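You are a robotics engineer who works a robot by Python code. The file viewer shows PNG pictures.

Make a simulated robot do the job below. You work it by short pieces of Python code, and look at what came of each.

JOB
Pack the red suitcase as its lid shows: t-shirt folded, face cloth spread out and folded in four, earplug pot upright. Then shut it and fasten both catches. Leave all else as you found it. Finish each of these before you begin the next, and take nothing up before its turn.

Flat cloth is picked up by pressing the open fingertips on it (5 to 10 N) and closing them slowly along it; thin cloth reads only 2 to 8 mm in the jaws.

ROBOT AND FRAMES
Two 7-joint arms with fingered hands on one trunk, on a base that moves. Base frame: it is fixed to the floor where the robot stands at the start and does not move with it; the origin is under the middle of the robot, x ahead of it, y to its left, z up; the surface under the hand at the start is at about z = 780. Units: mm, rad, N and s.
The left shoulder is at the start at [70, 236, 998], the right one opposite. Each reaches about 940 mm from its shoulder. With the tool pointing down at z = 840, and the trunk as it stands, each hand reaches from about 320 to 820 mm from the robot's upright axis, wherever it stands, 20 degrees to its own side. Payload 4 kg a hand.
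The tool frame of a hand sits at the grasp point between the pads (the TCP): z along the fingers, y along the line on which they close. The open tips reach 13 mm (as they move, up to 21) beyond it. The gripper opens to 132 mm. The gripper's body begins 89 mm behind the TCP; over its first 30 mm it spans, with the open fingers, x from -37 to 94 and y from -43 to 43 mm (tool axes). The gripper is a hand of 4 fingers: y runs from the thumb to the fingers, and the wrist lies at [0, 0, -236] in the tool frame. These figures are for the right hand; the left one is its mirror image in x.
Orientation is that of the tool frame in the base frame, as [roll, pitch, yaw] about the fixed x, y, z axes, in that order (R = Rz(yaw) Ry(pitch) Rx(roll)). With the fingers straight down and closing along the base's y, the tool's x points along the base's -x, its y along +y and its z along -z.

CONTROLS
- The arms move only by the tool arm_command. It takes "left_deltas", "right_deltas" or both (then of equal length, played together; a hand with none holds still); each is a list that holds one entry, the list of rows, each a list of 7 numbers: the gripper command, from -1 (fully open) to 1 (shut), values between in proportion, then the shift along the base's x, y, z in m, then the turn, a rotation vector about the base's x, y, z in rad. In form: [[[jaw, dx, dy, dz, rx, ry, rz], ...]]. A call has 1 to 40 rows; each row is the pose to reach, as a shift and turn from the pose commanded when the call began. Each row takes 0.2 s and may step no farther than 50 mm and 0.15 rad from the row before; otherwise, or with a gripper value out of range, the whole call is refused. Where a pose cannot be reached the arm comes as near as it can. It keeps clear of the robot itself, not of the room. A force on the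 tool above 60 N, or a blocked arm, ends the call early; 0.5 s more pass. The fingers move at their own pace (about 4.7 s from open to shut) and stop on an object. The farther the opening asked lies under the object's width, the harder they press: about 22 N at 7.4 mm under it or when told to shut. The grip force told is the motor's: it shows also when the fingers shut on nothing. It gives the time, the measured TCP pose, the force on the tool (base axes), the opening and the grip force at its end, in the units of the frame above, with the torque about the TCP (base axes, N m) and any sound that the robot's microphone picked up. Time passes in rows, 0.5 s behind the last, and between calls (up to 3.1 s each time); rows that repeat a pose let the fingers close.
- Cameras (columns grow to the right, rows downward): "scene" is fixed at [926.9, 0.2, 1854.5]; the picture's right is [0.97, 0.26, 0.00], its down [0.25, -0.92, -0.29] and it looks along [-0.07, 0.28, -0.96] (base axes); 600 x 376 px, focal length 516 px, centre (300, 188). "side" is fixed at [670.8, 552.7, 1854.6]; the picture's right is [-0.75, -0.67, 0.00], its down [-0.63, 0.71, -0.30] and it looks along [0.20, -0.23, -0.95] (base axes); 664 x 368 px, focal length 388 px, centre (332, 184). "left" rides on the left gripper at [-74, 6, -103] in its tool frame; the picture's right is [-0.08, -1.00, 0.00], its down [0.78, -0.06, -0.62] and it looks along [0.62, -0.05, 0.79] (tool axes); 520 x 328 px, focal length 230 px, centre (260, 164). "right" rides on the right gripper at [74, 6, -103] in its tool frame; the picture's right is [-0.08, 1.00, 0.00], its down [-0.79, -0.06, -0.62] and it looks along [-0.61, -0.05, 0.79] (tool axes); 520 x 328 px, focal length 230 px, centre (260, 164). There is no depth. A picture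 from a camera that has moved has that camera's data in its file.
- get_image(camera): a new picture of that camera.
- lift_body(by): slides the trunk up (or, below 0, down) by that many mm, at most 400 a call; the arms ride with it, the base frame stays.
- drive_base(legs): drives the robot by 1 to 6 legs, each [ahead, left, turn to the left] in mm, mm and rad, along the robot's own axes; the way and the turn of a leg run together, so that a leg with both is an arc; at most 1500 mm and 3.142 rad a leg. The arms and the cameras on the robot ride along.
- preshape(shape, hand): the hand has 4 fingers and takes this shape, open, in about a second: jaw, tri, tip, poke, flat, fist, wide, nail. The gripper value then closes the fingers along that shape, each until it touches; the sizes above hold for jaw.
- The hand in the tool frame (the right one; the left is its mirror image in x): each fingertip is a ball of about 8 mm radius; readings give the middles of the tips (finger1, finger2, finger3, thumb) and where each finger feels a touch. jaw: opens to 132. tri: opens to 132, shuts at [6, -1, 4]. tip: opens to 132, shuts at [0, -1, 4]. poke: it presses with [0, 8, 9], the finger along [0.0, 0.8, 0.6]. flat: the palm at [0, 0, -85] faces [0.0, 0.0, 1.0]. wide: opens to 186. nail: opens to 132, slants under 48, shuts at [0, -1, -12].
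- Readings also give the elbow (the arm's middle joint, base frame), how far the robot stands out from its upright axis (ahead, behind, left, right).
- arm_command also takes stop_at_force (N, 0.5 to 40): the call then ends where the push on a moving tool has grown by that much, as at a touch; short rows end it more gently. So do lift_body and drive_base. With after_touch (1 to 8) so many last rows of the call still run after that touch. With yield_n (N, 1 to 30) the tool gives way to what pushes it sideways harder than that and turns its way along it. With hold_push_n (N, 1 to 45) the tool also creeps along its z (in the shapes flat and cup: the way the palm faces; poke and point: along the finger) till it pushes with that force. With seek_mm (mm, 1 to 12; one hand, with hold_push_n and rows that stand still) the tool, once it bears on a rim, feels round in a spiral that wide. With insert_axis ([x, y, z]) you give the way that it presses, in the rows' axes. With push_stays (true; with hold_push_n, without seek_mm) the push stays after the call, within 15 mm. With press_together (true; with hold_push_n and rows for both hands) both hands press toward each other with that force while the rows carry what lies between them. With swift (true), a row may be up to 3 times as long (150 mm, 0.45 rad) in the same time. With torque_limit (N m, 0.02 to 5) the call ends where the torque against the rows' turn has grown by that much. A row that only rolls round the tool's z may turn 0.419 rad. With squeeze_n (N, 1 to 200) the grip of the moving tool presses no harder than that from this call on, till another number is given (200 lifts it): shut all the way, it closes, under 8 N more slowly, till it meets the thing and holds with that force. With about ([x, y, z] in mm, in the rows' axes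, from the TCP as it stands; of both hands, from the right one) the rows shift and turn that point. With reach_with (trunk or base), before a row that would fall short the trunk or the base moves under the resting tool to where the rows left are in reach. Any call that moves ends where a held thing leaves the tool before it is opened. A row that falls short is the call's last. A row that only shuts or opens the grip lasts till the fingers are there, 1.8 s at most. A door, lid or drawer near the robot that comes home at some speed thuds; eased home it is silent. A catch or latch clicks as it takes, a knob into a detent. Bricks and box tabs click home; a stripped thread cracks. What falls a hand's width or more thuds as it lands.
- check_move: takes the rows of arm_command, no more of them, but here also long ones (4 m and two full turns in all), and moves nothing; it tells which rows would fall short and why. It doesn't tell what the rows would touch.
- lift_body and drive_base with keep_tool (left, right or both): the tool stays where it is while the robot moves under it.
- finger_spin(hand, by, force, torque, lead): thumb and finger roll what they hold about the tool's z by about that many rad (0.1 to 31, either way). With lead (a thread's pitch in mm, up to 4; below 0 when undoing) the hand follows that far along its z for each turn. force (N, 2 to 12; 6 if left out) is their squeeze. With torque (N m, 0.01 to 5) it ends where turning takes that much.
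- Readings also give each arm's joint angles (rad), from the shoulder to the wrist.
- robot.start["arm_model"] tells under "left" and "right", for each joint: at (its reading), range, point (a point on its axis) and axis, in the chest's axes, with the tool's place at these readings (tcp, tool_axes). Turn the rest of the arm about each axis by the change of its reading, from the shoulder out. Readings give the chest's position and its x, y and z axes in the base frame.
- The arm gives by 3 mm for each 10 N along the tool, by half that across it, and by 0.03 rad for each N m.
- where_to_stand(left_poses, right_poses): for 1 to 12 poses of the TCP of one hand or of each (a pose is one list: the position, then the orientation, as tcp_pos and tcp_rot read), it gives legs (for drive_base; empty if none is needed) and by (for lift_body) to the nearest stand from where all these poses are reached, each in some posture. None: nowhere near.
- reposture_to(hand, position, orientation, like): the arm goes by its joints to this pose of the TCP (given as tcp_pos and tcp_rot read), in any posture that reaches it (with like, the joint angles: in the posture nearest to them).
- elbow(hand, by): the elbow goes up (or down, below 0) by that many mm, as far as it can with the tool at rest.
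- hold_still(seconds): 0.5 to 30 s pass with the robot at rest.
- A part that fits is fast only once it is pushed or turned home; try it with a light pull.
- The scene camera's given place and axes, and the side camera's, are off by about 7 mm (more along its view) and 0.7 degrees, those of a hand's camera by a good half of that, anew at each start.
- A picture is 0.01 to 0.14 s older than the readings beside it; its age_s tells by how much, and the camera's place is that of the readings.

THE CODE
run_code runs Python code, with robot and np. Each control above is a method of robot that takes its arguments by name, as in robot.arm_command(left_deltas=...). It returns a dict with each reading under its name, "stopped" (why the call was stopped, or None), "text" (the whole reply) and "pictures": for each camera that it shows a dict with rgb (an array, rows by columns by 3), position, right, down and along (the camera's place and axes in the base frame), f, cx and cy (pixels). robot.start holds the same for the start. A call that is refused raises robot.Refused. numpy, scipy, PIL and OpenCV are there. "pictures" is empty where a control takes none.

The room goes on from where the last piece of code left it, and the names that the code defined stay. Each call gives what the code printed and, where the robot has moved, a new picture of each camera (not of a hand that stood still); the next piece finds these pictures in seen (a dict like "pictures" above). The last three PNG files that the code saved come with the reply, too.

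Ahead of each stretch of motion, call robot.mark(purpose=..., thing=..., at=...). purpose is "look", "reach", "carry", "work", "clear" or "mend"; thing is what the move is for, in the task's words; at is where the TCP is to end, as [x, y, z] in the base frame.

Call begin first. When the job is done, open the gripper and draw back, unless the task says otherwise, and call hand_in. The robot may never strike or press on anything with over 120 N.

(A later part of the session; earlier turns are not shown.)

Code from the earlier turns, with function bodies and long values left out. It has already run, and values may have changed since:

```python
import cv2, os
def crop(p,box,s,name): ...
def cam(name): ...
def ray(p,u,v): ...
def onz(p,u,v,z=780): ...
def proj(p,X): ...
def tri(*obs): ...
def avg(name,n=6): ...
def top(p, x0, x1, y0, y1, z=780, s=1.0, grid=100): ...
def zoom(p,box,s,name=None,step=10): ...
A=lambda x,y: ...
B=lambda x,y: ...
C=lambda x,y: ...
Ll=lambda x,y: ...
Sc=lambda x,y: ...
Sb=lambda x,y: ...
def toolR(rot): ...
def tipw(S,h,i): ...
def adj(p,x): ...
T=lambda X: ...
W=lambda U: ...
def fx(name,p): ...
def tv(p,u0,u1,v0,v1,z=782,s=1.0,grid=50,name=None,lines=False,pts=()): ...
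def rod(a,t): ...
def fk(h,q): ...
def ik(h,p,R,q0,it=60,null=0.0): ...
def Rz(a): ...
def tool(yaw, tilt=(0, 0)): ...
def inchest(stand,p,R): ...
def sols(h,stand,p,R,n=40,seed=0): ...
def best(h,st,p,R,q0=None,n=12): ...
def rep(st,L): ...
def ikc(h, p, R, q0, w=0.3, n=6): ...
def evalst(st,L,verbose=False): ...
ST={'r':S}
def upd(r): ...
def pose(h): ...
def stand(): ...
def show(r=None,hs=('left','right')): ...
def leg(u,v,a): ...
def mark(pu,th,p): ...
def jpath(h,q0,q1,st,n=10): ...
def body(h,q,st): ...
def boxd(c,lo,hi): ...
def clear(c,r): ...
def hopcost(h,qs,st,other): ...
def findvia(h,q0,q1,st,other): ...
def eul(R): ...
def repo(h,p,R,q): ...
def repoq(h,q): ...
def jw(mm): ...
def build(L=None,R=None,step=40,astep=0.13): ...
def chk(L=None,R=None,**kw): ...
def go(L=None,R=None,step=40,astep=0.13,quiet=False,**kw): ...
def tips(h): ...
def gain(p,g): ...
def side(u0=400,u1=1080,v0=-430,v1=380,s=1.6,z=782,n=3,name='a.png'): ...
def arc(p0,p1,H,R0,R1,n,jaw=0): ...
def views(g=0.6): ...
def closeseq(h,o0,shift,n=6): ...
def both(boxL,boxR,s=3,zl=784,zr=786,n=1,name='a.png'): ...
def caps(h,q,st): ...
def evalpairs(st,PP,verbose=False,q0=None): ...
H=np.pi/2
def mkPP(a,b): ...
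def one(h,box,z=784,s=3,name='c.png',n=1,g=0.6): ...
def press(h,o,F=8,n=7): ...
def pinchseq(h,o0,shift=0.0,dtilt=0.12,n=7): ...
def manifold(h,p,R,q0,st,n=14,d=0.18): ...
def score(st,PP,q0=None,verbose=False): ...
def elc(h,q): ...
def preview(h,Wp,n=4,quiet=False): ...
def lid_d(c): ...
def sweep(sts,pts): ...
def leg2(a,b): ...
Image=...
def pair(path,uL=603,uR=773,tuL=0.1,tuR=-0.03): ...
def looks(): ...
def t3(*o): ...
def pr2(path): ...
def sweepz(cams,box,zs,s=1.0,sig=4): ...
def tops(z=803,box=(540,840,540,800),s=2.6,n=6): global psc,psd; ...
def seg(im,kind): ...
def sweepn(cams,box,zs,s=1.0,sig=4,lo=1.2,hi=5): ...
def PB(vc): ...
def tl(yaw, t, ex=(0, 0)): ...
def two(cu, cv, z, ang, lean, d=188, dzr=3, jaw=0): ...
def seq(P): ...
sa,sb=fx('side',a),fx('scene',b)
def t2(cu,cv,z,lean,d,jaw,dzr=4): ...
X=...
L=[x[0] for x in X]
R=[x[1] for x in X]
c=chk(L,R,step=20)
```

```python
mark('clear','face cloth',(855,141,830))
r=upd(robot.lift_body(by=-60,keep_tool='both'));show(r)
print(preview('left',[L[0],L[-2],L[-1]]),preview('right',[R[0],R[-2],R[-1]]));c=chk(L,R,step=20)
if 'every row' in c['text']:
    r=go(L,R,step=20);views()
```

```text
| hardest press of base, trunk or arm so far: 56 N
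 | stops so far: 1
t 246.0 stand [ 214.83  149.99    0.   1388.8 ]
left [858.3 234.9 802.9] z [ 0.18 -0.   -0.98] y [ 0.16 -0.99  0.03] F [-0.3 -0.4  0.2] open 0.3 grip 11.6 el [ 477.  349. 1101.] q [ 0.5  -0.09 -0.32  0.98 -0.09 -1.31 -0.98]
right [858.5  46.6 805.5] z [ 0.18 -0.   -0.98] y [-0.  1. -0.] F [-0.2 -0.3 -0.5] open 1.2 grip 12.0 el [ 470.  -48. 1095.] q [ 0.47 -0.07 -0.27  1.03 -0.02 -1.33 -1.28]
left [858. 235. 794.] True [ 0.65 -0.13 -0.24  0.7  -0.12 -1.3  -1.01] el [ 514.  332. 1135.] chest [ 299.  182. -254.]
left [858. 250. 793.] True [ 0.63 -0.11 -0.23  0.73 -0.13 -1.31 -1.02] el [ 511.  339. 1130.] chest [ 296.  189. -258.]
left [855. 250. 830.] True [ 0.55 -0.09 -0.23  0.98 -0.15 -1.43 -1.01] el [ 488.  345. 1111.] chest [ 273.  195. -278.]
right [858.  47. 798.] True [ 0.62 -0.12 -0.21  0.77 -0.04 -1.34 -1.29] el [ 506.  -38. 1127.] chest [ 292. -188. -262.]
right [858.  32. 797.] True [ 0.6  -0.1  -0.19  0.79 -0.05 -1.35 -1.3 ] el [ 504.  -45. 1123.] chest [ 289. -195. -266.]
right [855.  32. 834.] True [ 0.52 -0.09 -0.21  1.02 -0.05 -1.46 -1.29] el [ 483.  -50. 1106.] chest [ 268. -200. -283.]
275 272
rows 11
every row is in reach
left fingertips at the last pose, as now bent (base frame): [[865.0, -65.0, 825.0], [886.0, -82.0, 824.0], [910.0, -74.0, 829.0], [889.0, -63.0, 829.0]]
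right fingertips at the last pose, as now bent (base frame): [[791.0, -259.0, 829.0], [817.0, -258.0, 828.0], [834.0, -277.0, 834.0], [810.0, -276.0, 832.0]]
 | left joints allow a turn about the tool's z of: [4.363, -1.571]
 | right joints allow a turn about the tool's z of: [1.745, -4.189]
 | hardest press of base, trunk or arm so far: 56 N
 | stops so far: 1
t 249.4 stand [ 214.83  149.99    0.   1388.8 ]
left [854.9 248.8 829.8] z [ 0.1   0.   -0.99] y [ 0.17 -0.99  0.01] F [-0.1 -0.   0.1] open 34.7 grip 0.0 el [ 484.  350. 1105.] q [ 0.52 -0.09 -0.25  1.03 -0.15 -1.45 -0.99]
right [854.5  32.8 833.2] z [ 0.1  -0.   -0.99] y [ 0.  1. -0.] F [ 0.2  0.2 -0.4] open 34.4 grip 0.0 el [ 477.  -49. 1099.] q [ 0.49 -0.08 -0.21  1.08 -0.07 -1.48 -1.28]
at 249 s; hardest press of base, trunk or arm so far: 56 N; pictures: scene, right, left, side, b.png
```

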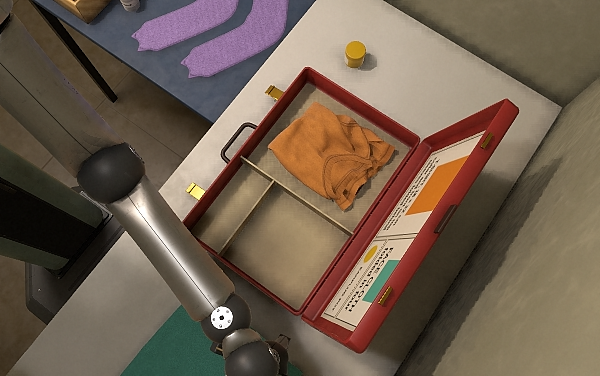

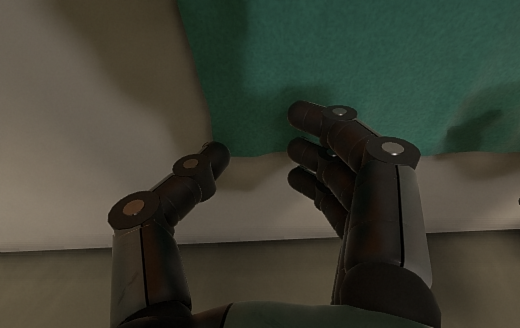

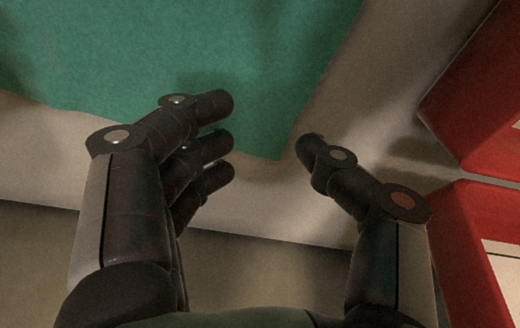

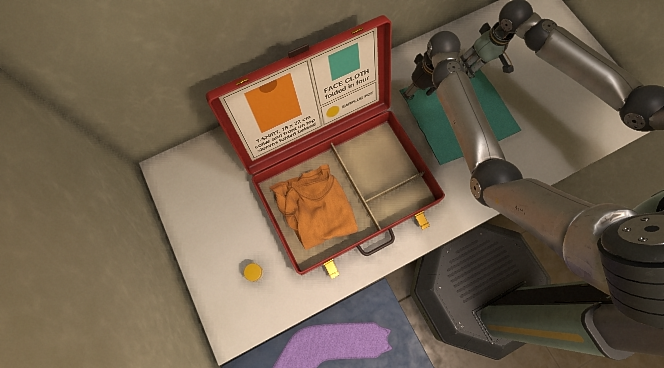

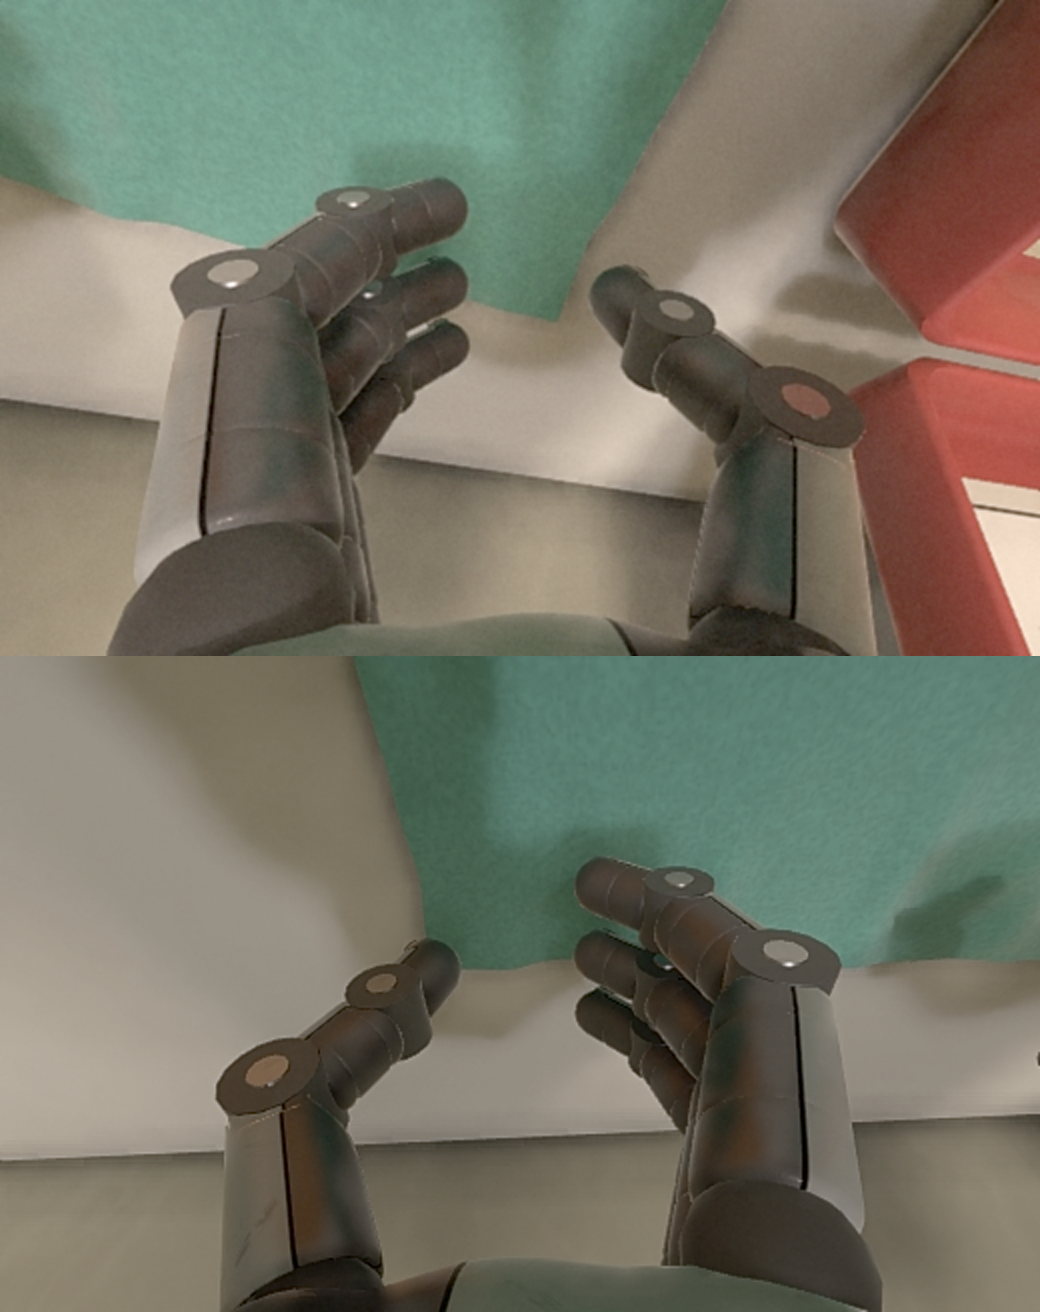

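```python
tops(z=783,box=(590,930,-40,330),s=2,n=4)
pl=avg('left',3);pr=avg('right',3)
ims=[tv(gain(x,0.6),780,930,-40,330,z=783,s=3,grid=25,pts=tips(h)) for x,h in ((pl,'left'),(pr,'right'))]
Image.fromarray(np.vstack(ims)).save('c.png')
print(T(onz(pl,279,160,783)),T(onz(pr,215,155,783)))
```

```text
[897.25 274.47 783.  ] [895.97  -8.58 783.  ]
at 249 s; hardest press of base, trunk or arm so far: 56 N; pictures: a.png, c.png
```

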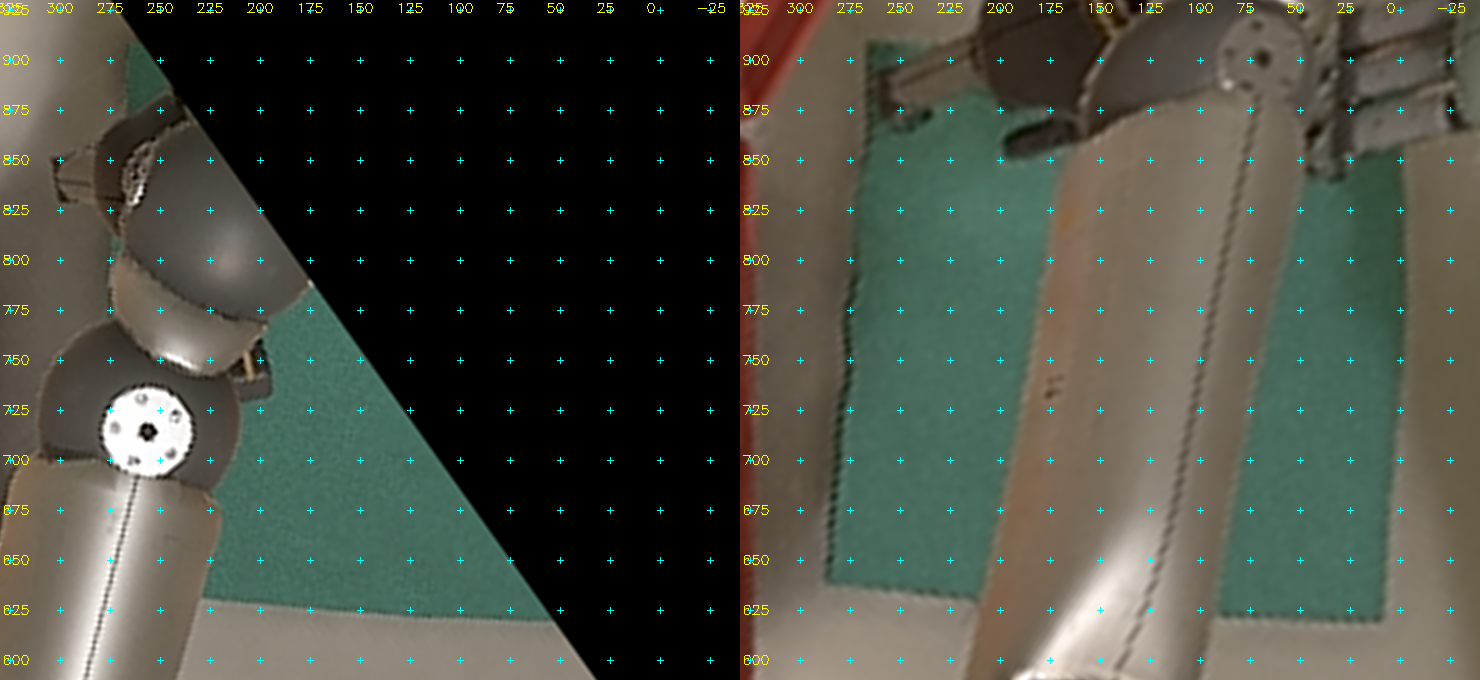

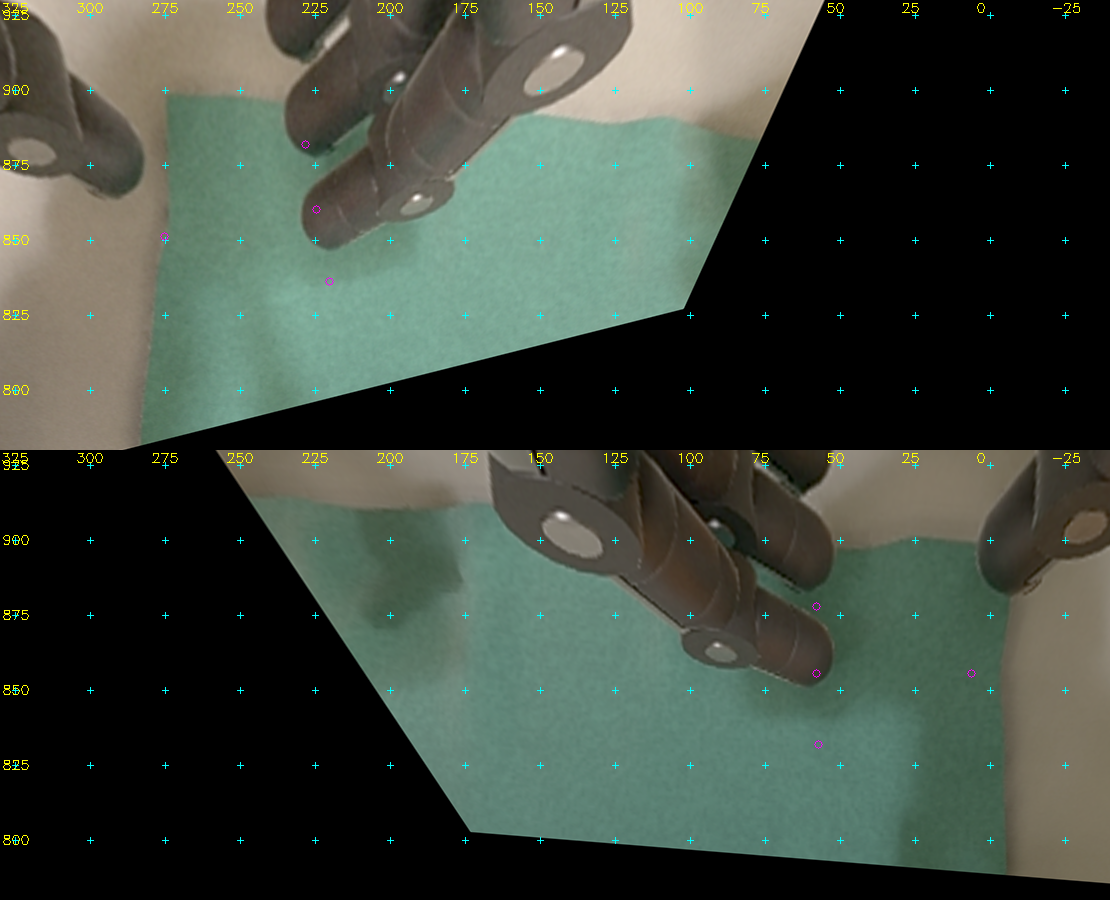

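```python
ims=[]
for x,h in ((pl,'left'),(pr,'right')):
    uv=proj(x,W(tips(h)));d=(W(tips(h))-x['position'])@x['along']
    im=cv2.resize(gain(x,0.5)['rgb'][70:220,170:350],None,fx=4,fy=4,interpolation=cv2.INTER_CUBIC)
    for q,dd in zip(uv,d):cv2.circle(im,(int((q[0]-170)*4),int((q[1]-70)*4)),int(8*230/dd*4),(255,0,255),1)
    ims.append(im);print(uv.round(1),d.round())
Image.fromarray(np.hstack(ims)).save('a.png')
print(T(onz(pl,279,160,780.5)),T(onz(pr,215,155,784)))
```

```text
[[213.8 106.2]
 [216.1 147.2]
 [217.7 176. ]
 [307.3 154.4]] [114. 129. 144. 130.]
[[305.5 108.6]
 [304.9 147.4]
 [303.5 176.5]
 [214.5 154.2]] [116. 130. 144. 132.]
[899.44 275.25 780.5 ] [895.1   -8.26 784.  ]
at 249 s; hardest press of base, trunk or arm so far: 56 N; pictures: a.png
```

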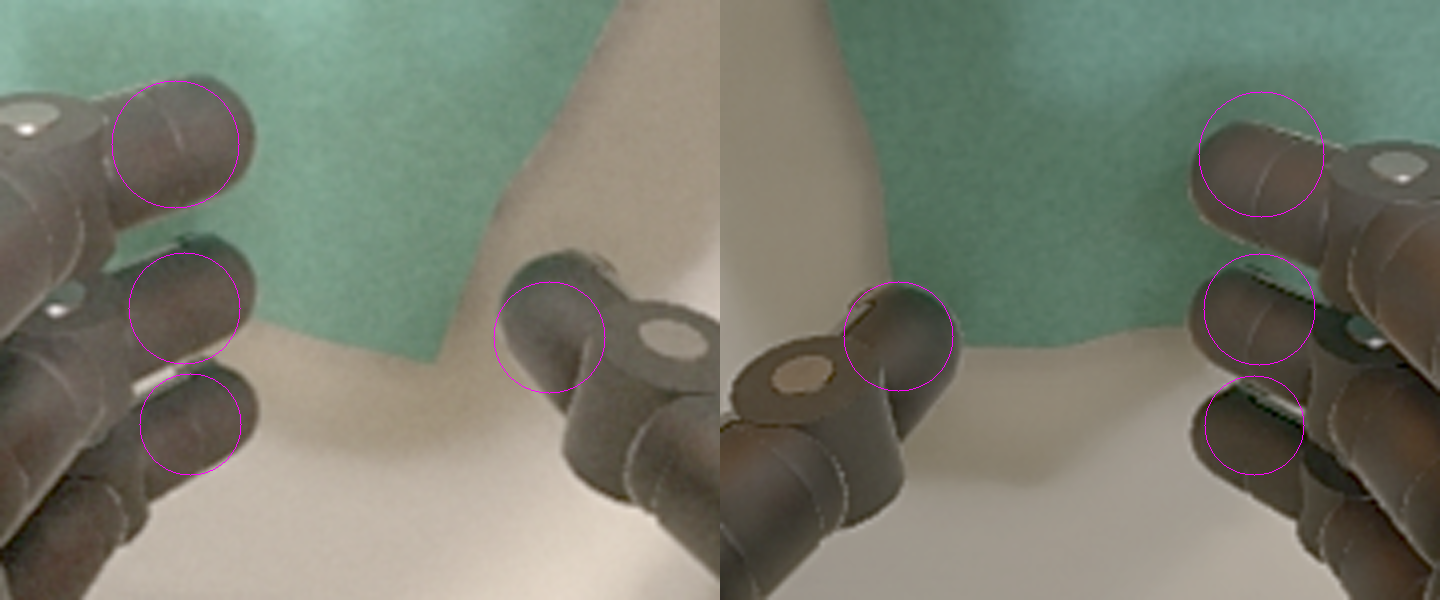

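```python
def cam(name):
    p=dict(robot.get_image(camera=name)['pictures'][name])
    if name=='left':p['cx']+=3;p['cy']-=5
    if name=='right':p['cx']-=1;p['cy']+=3
    return p
Y=-0.066;RM=tl(Y,0.03)
L=[((810,255,850),tool(-0.75,(-0.08,0)),32),((767.5,253,825),RM,32)]
R=[((805,29,853),tool(0.75,(-0.08,0)),32),((756,31,829),RM,32)]
print(preview('left',L+[((767.5,253,790),tl(Y,0.11))]),preview('right',R+[((756,31,794),tl(Y,0.11))]));c=chk(L,R,astep=0.14)
if 'every row' in c['text']:
    mark('reach','face cloth',(762,142,795))
    r=go(L,R,astep=0.14);views()
    pl=avg('left',3);pr=avg('right',3)
    ims=[tv(gain(x,0.6),600,930,v0,v0+200,z=z,s=3,grid=25,pts=tips(h)) for x,h,v0,z in ((pl,'left',140,780.5),(pr,'right',-55,784))]
    Image.fromarray(np.hstack(ims)).save('c.png')
```

```text
left [810. 255. 850.] True [ 0.39 -0.09 -0.27  1.26  0.16 -1.59 -0.62] el [ 443.  344. 1083.] chest [ 228.  194. -306.]
left [768. 253. 825.] True [ 0.32 -0.1  -0.35  1.29  0.5  -1.6  -0.21] el [ 419.  341. 1072.] chest [ 204.  191. -317.]
left [768. 253. 790.] True [ 0.26 -0.13 -0.3   1.26  0.48 -1.43 -0.22] el [ 399.  332. 1065.] chest [ 184.  182. -323.]
right [805.  29. 853.] True [ 0.38 -0.08 -0.29  1.29  0.35 -1.61 -0.8 ] el [ 439.  -50. 1080.] chest [ 224. -200. -309.]
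right [756.  31. 829.] True [ 0.31 -0.07 -0.4   1.33  0.77 -1.63 -0.3 ] el [ 416.  -50. 1069.] chest [ 201. -200. -320.]
right [756.  31. 794.] True [ 0.24 -0.13 -0.32  1.3   0.73 -1.43 -0.32] el [ 393.  -32. 1063.] chest [ 179. -182. -326.]
200 197
rows 12
every row is in reach
left fingertips at the last pose, as now bent (base frame): [[821.0, -64.0, 821.0], [830.0, -43.0, 821.0], [840.0, -22.0, 821.0], [783.0, -22.0, 821.0]]
right fingertips at the last pose, as now bent (base frame): [[751.0, -227.0, 826.0], [742.0, -248.0, 826.0], [732.0, -269.0, 826.0], [694.0, -226.0, 825.0]]
 | left joints allow a turn about the tool's z of: [5.76, -1.047]
 | right joints allow a turn about the tool's z of: [3.84, -4.538]
 | hardest press of base, trunk or arm so far: 56 N
 | stops so far: 1
t 252.4 stand [ 214.83  149.99    0.   1388.9 ]
left [767.4 253.1 824.5] z [ 0.03 -0.01 -1.  ] y [ 1.   -0.06  0.03] F [ 0.5  0.2 -0.9] open 33.8 grip 0.1 el [ 417.  347. 1069.] q [ 0.3  -0.09 -0.36  1.33  0.48 -1.61 -0.17]
right [755.7  30.8 829.4] z [ 0.03 -0.   -1.  ] y [ 1.   -0.07  0.03] F [0.6 2.7 2.1] open 32.5 grip 0.0 el [ 410.  -54. 1065.] q [ 0.28 -0.05 -0.4   1.38  0.72 -1.65 -0.24]
at 252 s; hardest press of base, trunk or arm so far: 56 N; pictures: scene, right, left, side, b.png, c.png
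```

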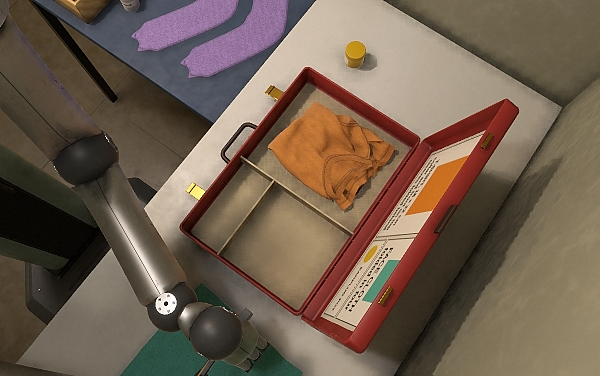

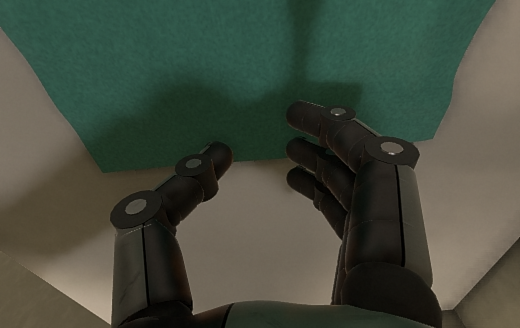

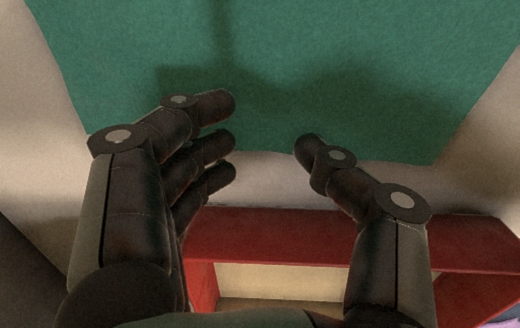

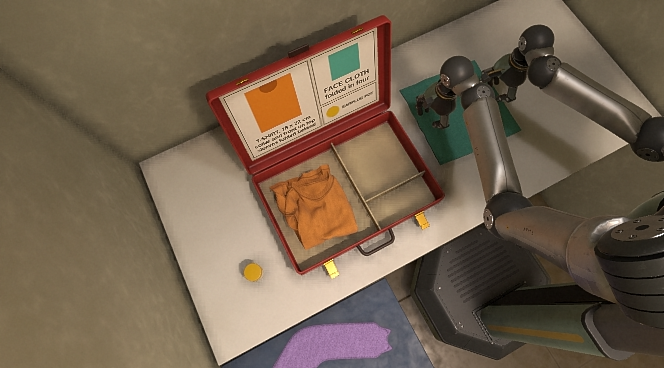

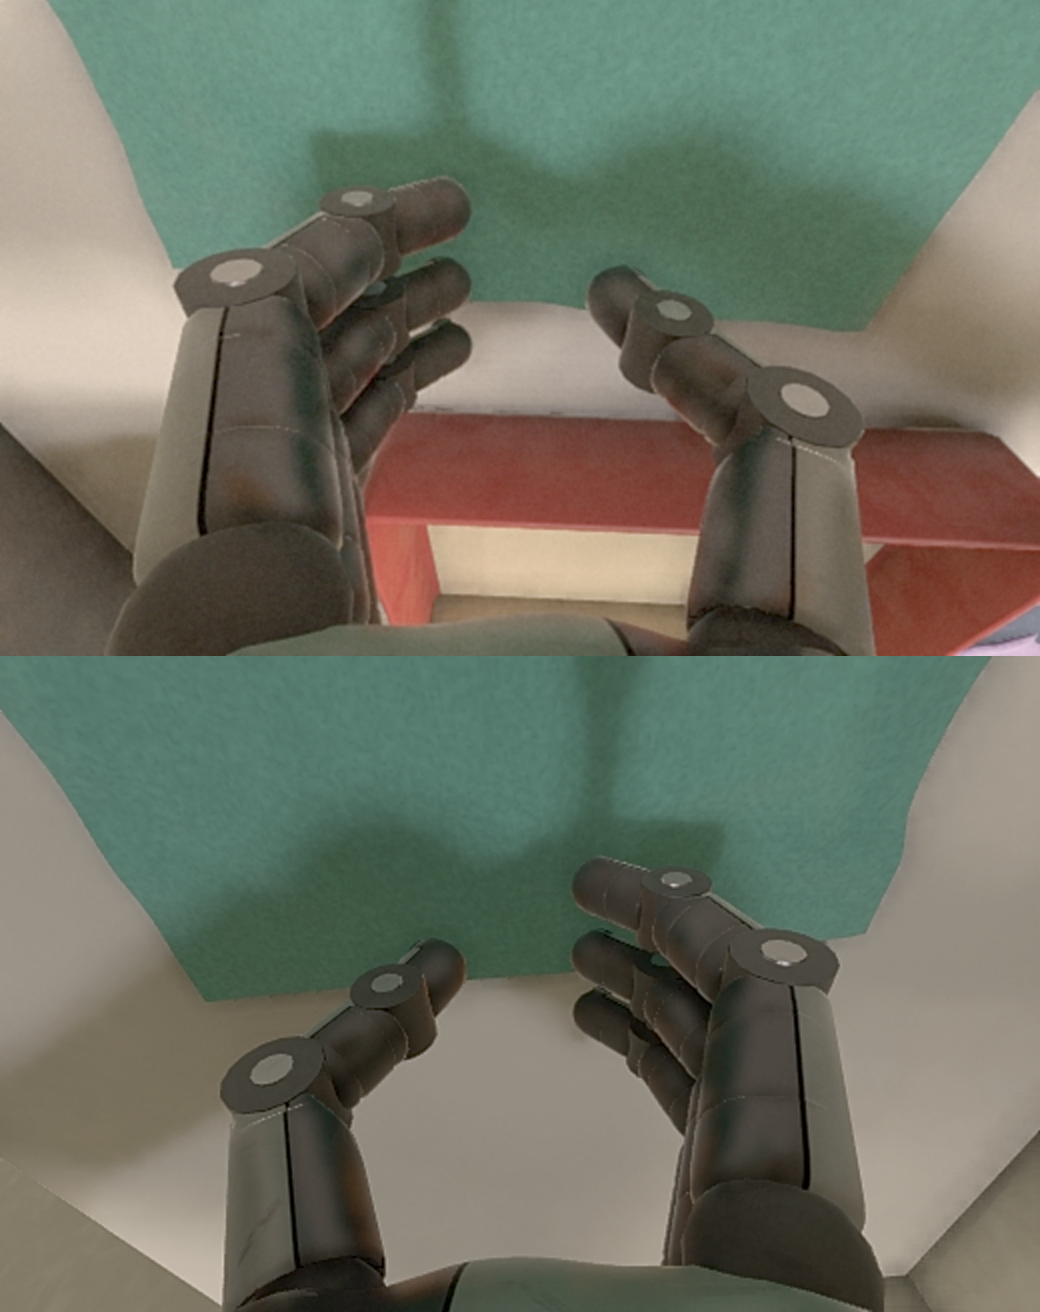

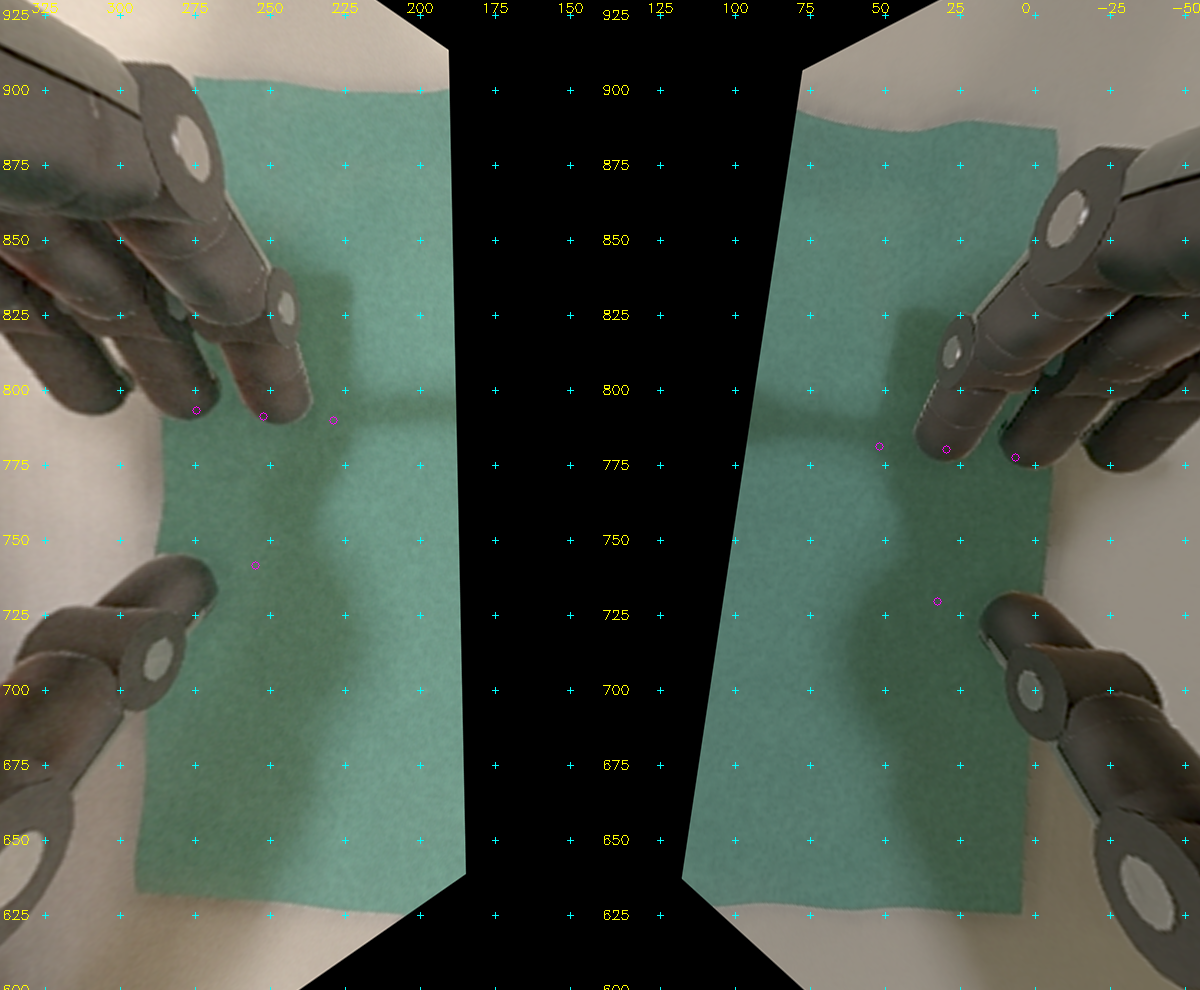

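```python
r=go([((769,256,797),RM,32)],[((757.5,27,801),RM,32)],step=15,quiet=True)
r=go([(None,None,32,7)],[(None,None,32,7)],hold_push_n=8)
fl,fr=T(r['left_wrist_force'])[2],T(r['right_wrist_force'])[2]
if fl>4 and fr>5:
    r=go(pinchseq('left',32,0,0.08,7),pinchseq('right',32,0,0.08,7),hold_push_n=7,squeeze_n=12)
views();print(ST['r']['left_fingertips'],ST['r']['right_fingertips'])
pl=avg('left',2);pr=avg('right',2)
ims=[tv(gain(x,0.6),600,930,v0,v0+200,z=z,s=3,grid=25,pts=tips(h)) for x,h,v0,z in ((pl,'left',140,780.5),(pr,'right',-55,784))]
Image.fromarray(np.hstack(ims)).save('c.png')
```

```text
| left joints allow a turn about the tool's z of: [5.76, -0.175]
 | right joints allow a turn about the tool's z of: [0.349, -5.934]
 | hardest press of base, trunk or arm so far: 56 N
 | stops so far: 1
t 255.9 stand [ 214.83  149.99    0.   1389.  ]
left [769.4 255.7 791.4] z [ 0.03  0.   -1.  ] y [ 1.   -0.07  0.03] F [0.1 1.3 8.3] open 27.6 grip 0.4 el [ 418.  337. 1071.] q [ 0.31 -0.12 -0.31  1.21  0.45 -1.5  -0.19]
right [758.3  27.4 797.1] z [ 0.03 -0.   -1.  ] y [ 1.   -0.07  0.03] F [0.3 1.3 8. ] open 32.5 grip 0.1 el [ 410.  -37. 1067.] q [ 0.28 -0.11 -0.31  1.27  0.67 -1.53 -0.27]
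 | left joints allow a turn about the tool's z of: [5.76, -0.175]
 | right joints allow a turn about the tool's z of: [0.175, -5.934]
 | hardest press of base, trunk or arm so far: 56 N
 | stops so far: 1
t 258.4 stand [ 214.83  149.99    0.   1389.  ]
left [770.6 255.3 790. ] z [ 0.12 -0.01 -0.99] y [ 0.99 -0.07  0.12] F [0.2 0.4 7.5] open 9.3 grip 12.2 el [ 399.  338. 1063.] q [ 0.25 -0.12 -0.31  1.28  0.45 -1.43 -0.19]
right [759.   27.9 795.6] z [ 0.11 -0.01 -0.99] y [ 0.99 -0.06  0.11] F [0.8 2.3 7.3] open 6.5 grip 11.9 el [ 392.  -36. 1060.] q [ 0.23 -0.11 -0.31  1.33  0.67 -1.45 -0.28]
[[-23.3, 8.2, 2.5], [0.0, 11.9, 4.1], [22.6, 6.5, 3.4], [-0.4, -8.0, 0.0]] [[22.9, 7.5, 3.6], [0.3, 12.2, 4.8], [-23.6, 6.8, 3.2], [0.0, -7.5, 0.9]]
at 258 s; hardest press of base, trunk or arm so far: 56 N; pictures: scene, right, left, side, b.png, c.png
```

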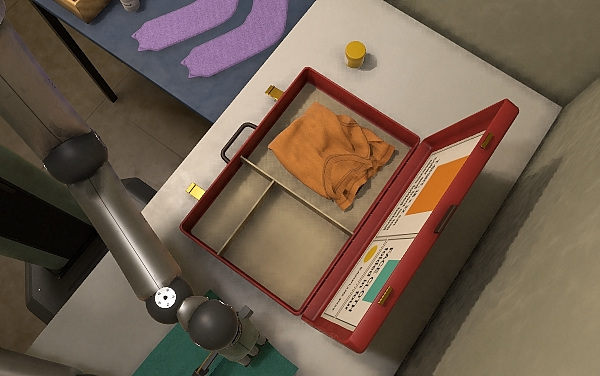

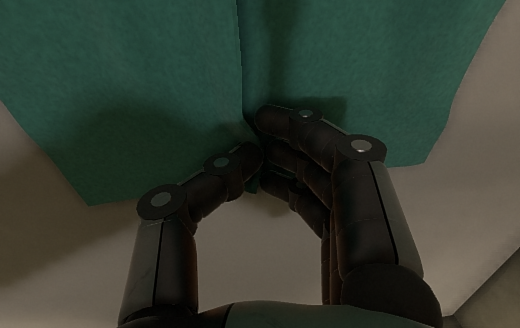

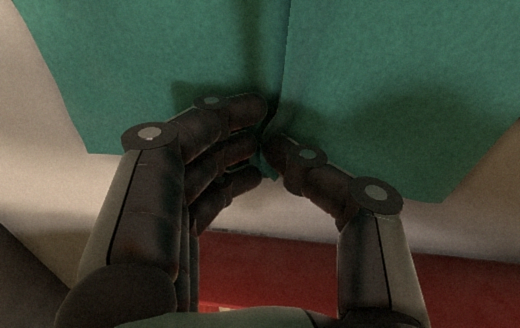

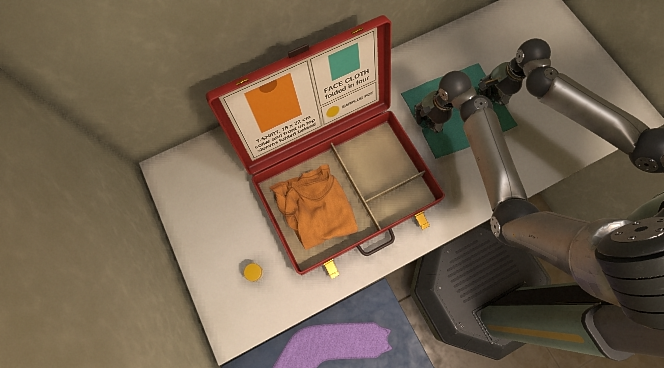

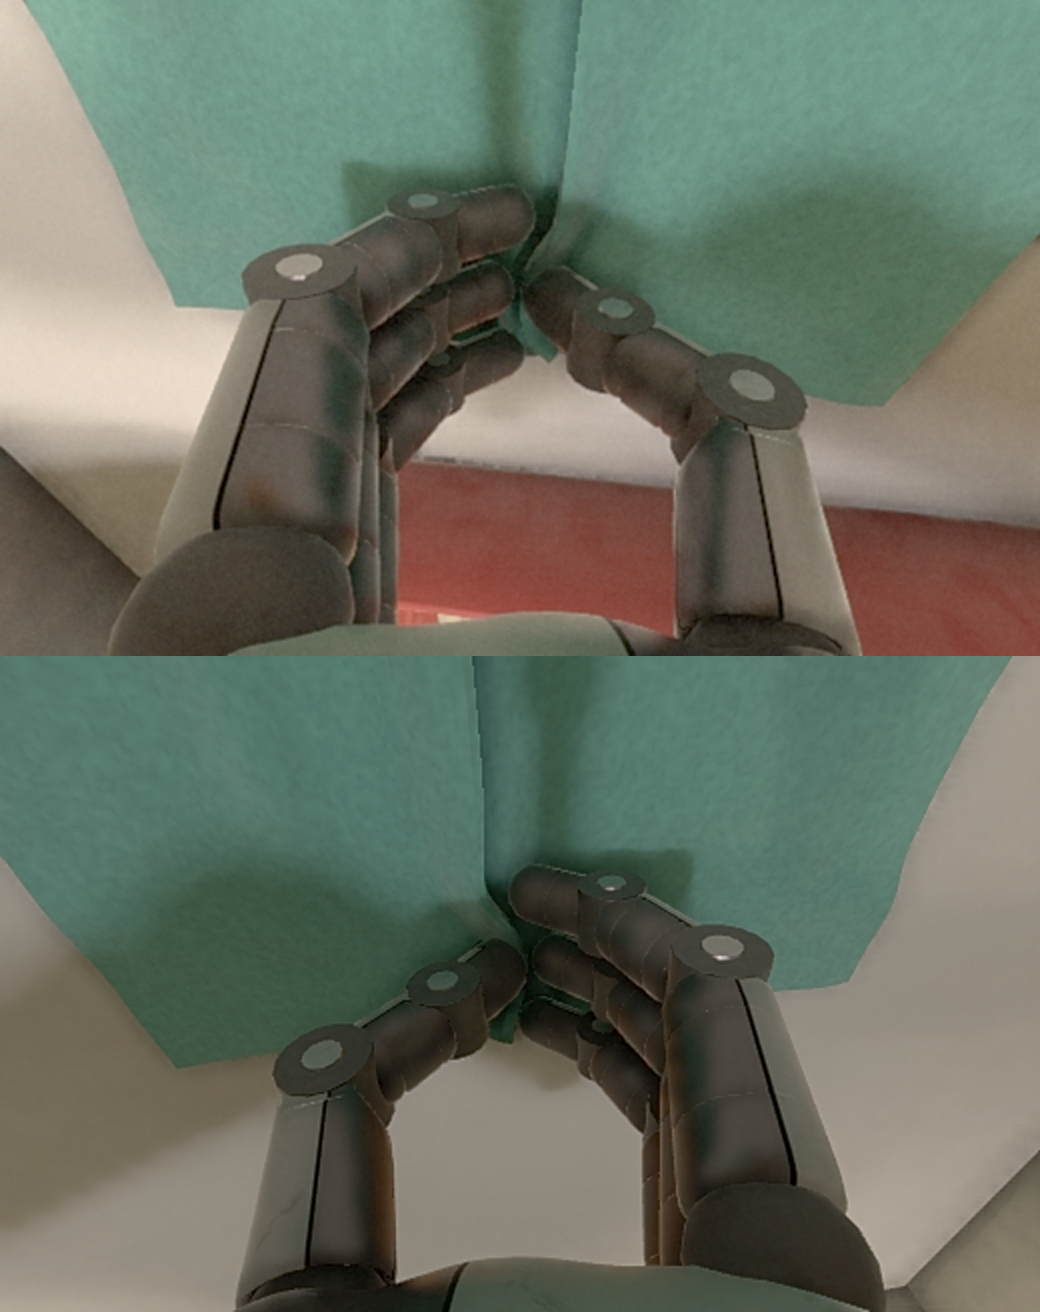

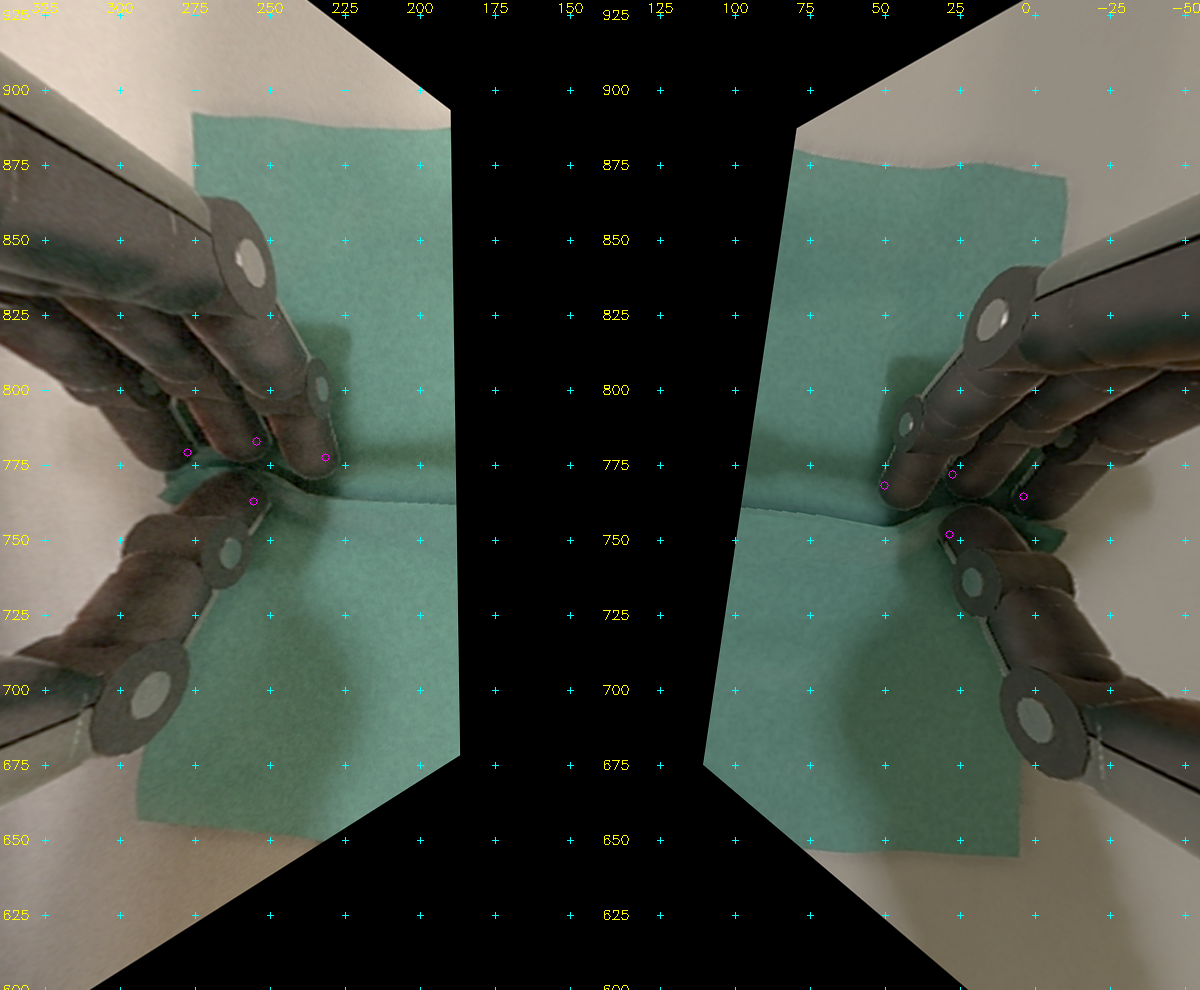

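```python
def mid(cu,cv,z,yaw,lean,jaw=0,d=228,dzr=4.5):
    e=np.array([-np.sin(yaw),np.cos(yaw),0]);c=np.array([cu,cv,z],float);Q=tl(yaw,lean)
    return (c+e*d/2,Q,jaw),(c-e*d/2+[0,0,dzr],Q,jaw)
X=[mid(766,141.5,830,-0.055,0.12),mid(785,142,900,-0.03,0.15),mid(820,142,935,0,0.2)]
L=[x[0] for x in X];R=[x[1] for x in X]
X2=[mid(780,142,912,0,0.2),mid(722,142,865,0,0.22),mid(682,142,822,0,0.26),mid(668,142,799,0,0.3)]
L2=[x[0] for x in X2];R2=[x[1] for x in X2]
print(preview('left',L+L2),preview('right',R+R2));c=chk(L+L2,R+R2,step=20)
if 'every row' in c['text']:
    mark('work','face cloth',(668,142,799))
    r=go(L,R,step=20)
    a=cam('side');zoom(gain(a,0.55),(400,20,560,170),6,'side.png',20);views()
```

```text
left [772. 255. 830.] True [ 0.27 -0.08 -0.35  1.38  0.48 -1.54 -0.18] el [ 402.  346. 1065.] chest [ 187.  196. -324.]
left [788. 256. 900.] True [ 0.34 -0.02 -0.43  1.51  0.52 -1.7  -0.13] el [ 424.  365. 1072.] chest [ 209.  215. -317.]
left [820. 256. 935.] True [ 0.42 -0.02 -0.43  1.49  0.53 -1.72 -0.1 ] el [ 449.  365. 1084.] chest [ 234.  215. -305.]
left [780. 256. 912.] True [ 0.3   0.02 -0.48  1.6   0.56 -1.71 -0.08] el [ 413.  378. 1067.] chest [ 199.  228. -322.]
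left [722. 256. 865.] True [ 0.12  0.07 -0.53  1.71  0.59 -1.6  -0.06] el [ 352.  393. 1049.] chest [ 138.  243. -340.]
left [682. 256. 822.] True [-0.03  0.07 -0.53  1.74  0.6  -1.43 -0.07] el [ 301.  394. 1042.] chest [  86.  244. -347.]
left [668. 256. 799.] True [-0.1   0.06 -0.51  1.73  0.58 -1.31 -0.07] el [ 275.  389. 1041.] chest [  60.  239. -348.]
right [760.  28. 834.] True [ 0.25 -0.05 -0.4   1.42  0.72 -1.57 -0.26] el [ 398.  -57. 1062.] chest [ 183. -207. -327.]
right [782.  28. 904.] True [ 0.35  0.03 -0.49  1.53  0.74 -1.74 -0.22] el [ 428.  -82. 1072.] chest [ 213. -232. -317.]
right [820.  28. 940.] True [ 0.44  0.01 -0.47  1.49  0.71 -1.75 -0.25] el [ 455.  -76. 1087.] chest [ 240. -226. -302.]
right [780.  28. 916.] True [ 0.33  0.06 -0.51  1.61  0.74 -1.74 -0.23] el [ 420.  -91. 1069.] chest [ 206. -241. -320.]
right [722.  28. 870.] True [ 0.14  0.09 -0.55  1.72  0.78 -1.62 -0.23] el [ 358. -101. 1049.] chest [ 143. -251. -340.]
right [682.  28. 826.] True [-0.03  0.05 -0.51  1.75  0.78 -1.43 -0.27] el [ 300.  -90. 1041.] chest [  85. -240. -348.]
right [668.  28. 804.] True [-0.12  0.   -0.45  1.74  0.72 -1.3  -0.29] el [ 269.  -73. 1041.] chest [  54. -223. -348.]
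204 205
rows 22
every row is in reach
left fingertips at the last pose, as now bent (base frame): [[714.0, -19.0, 794.0], [726.0, 1.0, 794.0], [730.0, 25.0, 794.0], [707.0, 8.0, 792.0]]
right fingertips at the last pose, as now bent (base frame): [[650.0, -191.0, 799.0], [646.0, -214.0, 799.0], [632.0, -233.0, 799.0], [628.0, -207.0, 797.0]]
STOPPED stopped in row 5 (right hand): the held thing left the tool; the commanded pose is now the measured one
 | left joints allow a turn about the tool's z of: [4.712, -1.571]
 | right joints allow a turn about the tool's z of: [3.84, -4.538]
 | hardest press of base, trunk or arm so far: 56 N
 | stops so far: 1
 | stopped in row 5 (right hand): the held thing left the tool; the commanded pose is now the measured one
t 259.9 stand [ 214.83  149.99    0.   1389.  ]
left [775.4 256.5 848.4] z [ 0.13 -0.   -0.99] y [ 0.99 -0.04  0.13] F [ 0.4 -0.4 -0.9] open 5.3 grip 11.8 el [ 406.  358. 1063.] q [ 0.27 -0.05 -0.4   1.45  0.5  -1.6  -0.15]
right [766.3  27.  854.5] z [ 0.13 -0.01 -0.99] y [ 0.99 -0.05  0.13] F [0.6 2.4 1.7] open 0.0 grip 2.8 el [ 403.  -66. 1061.] q [ 0.26 -0.01 -0.43  1.49  0.72 -1.63 -0.24]
at 260 s; hardest press of base, trunk or arm so far: 56 N; pictures: scene, right, left, side, side.png, b.png
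```

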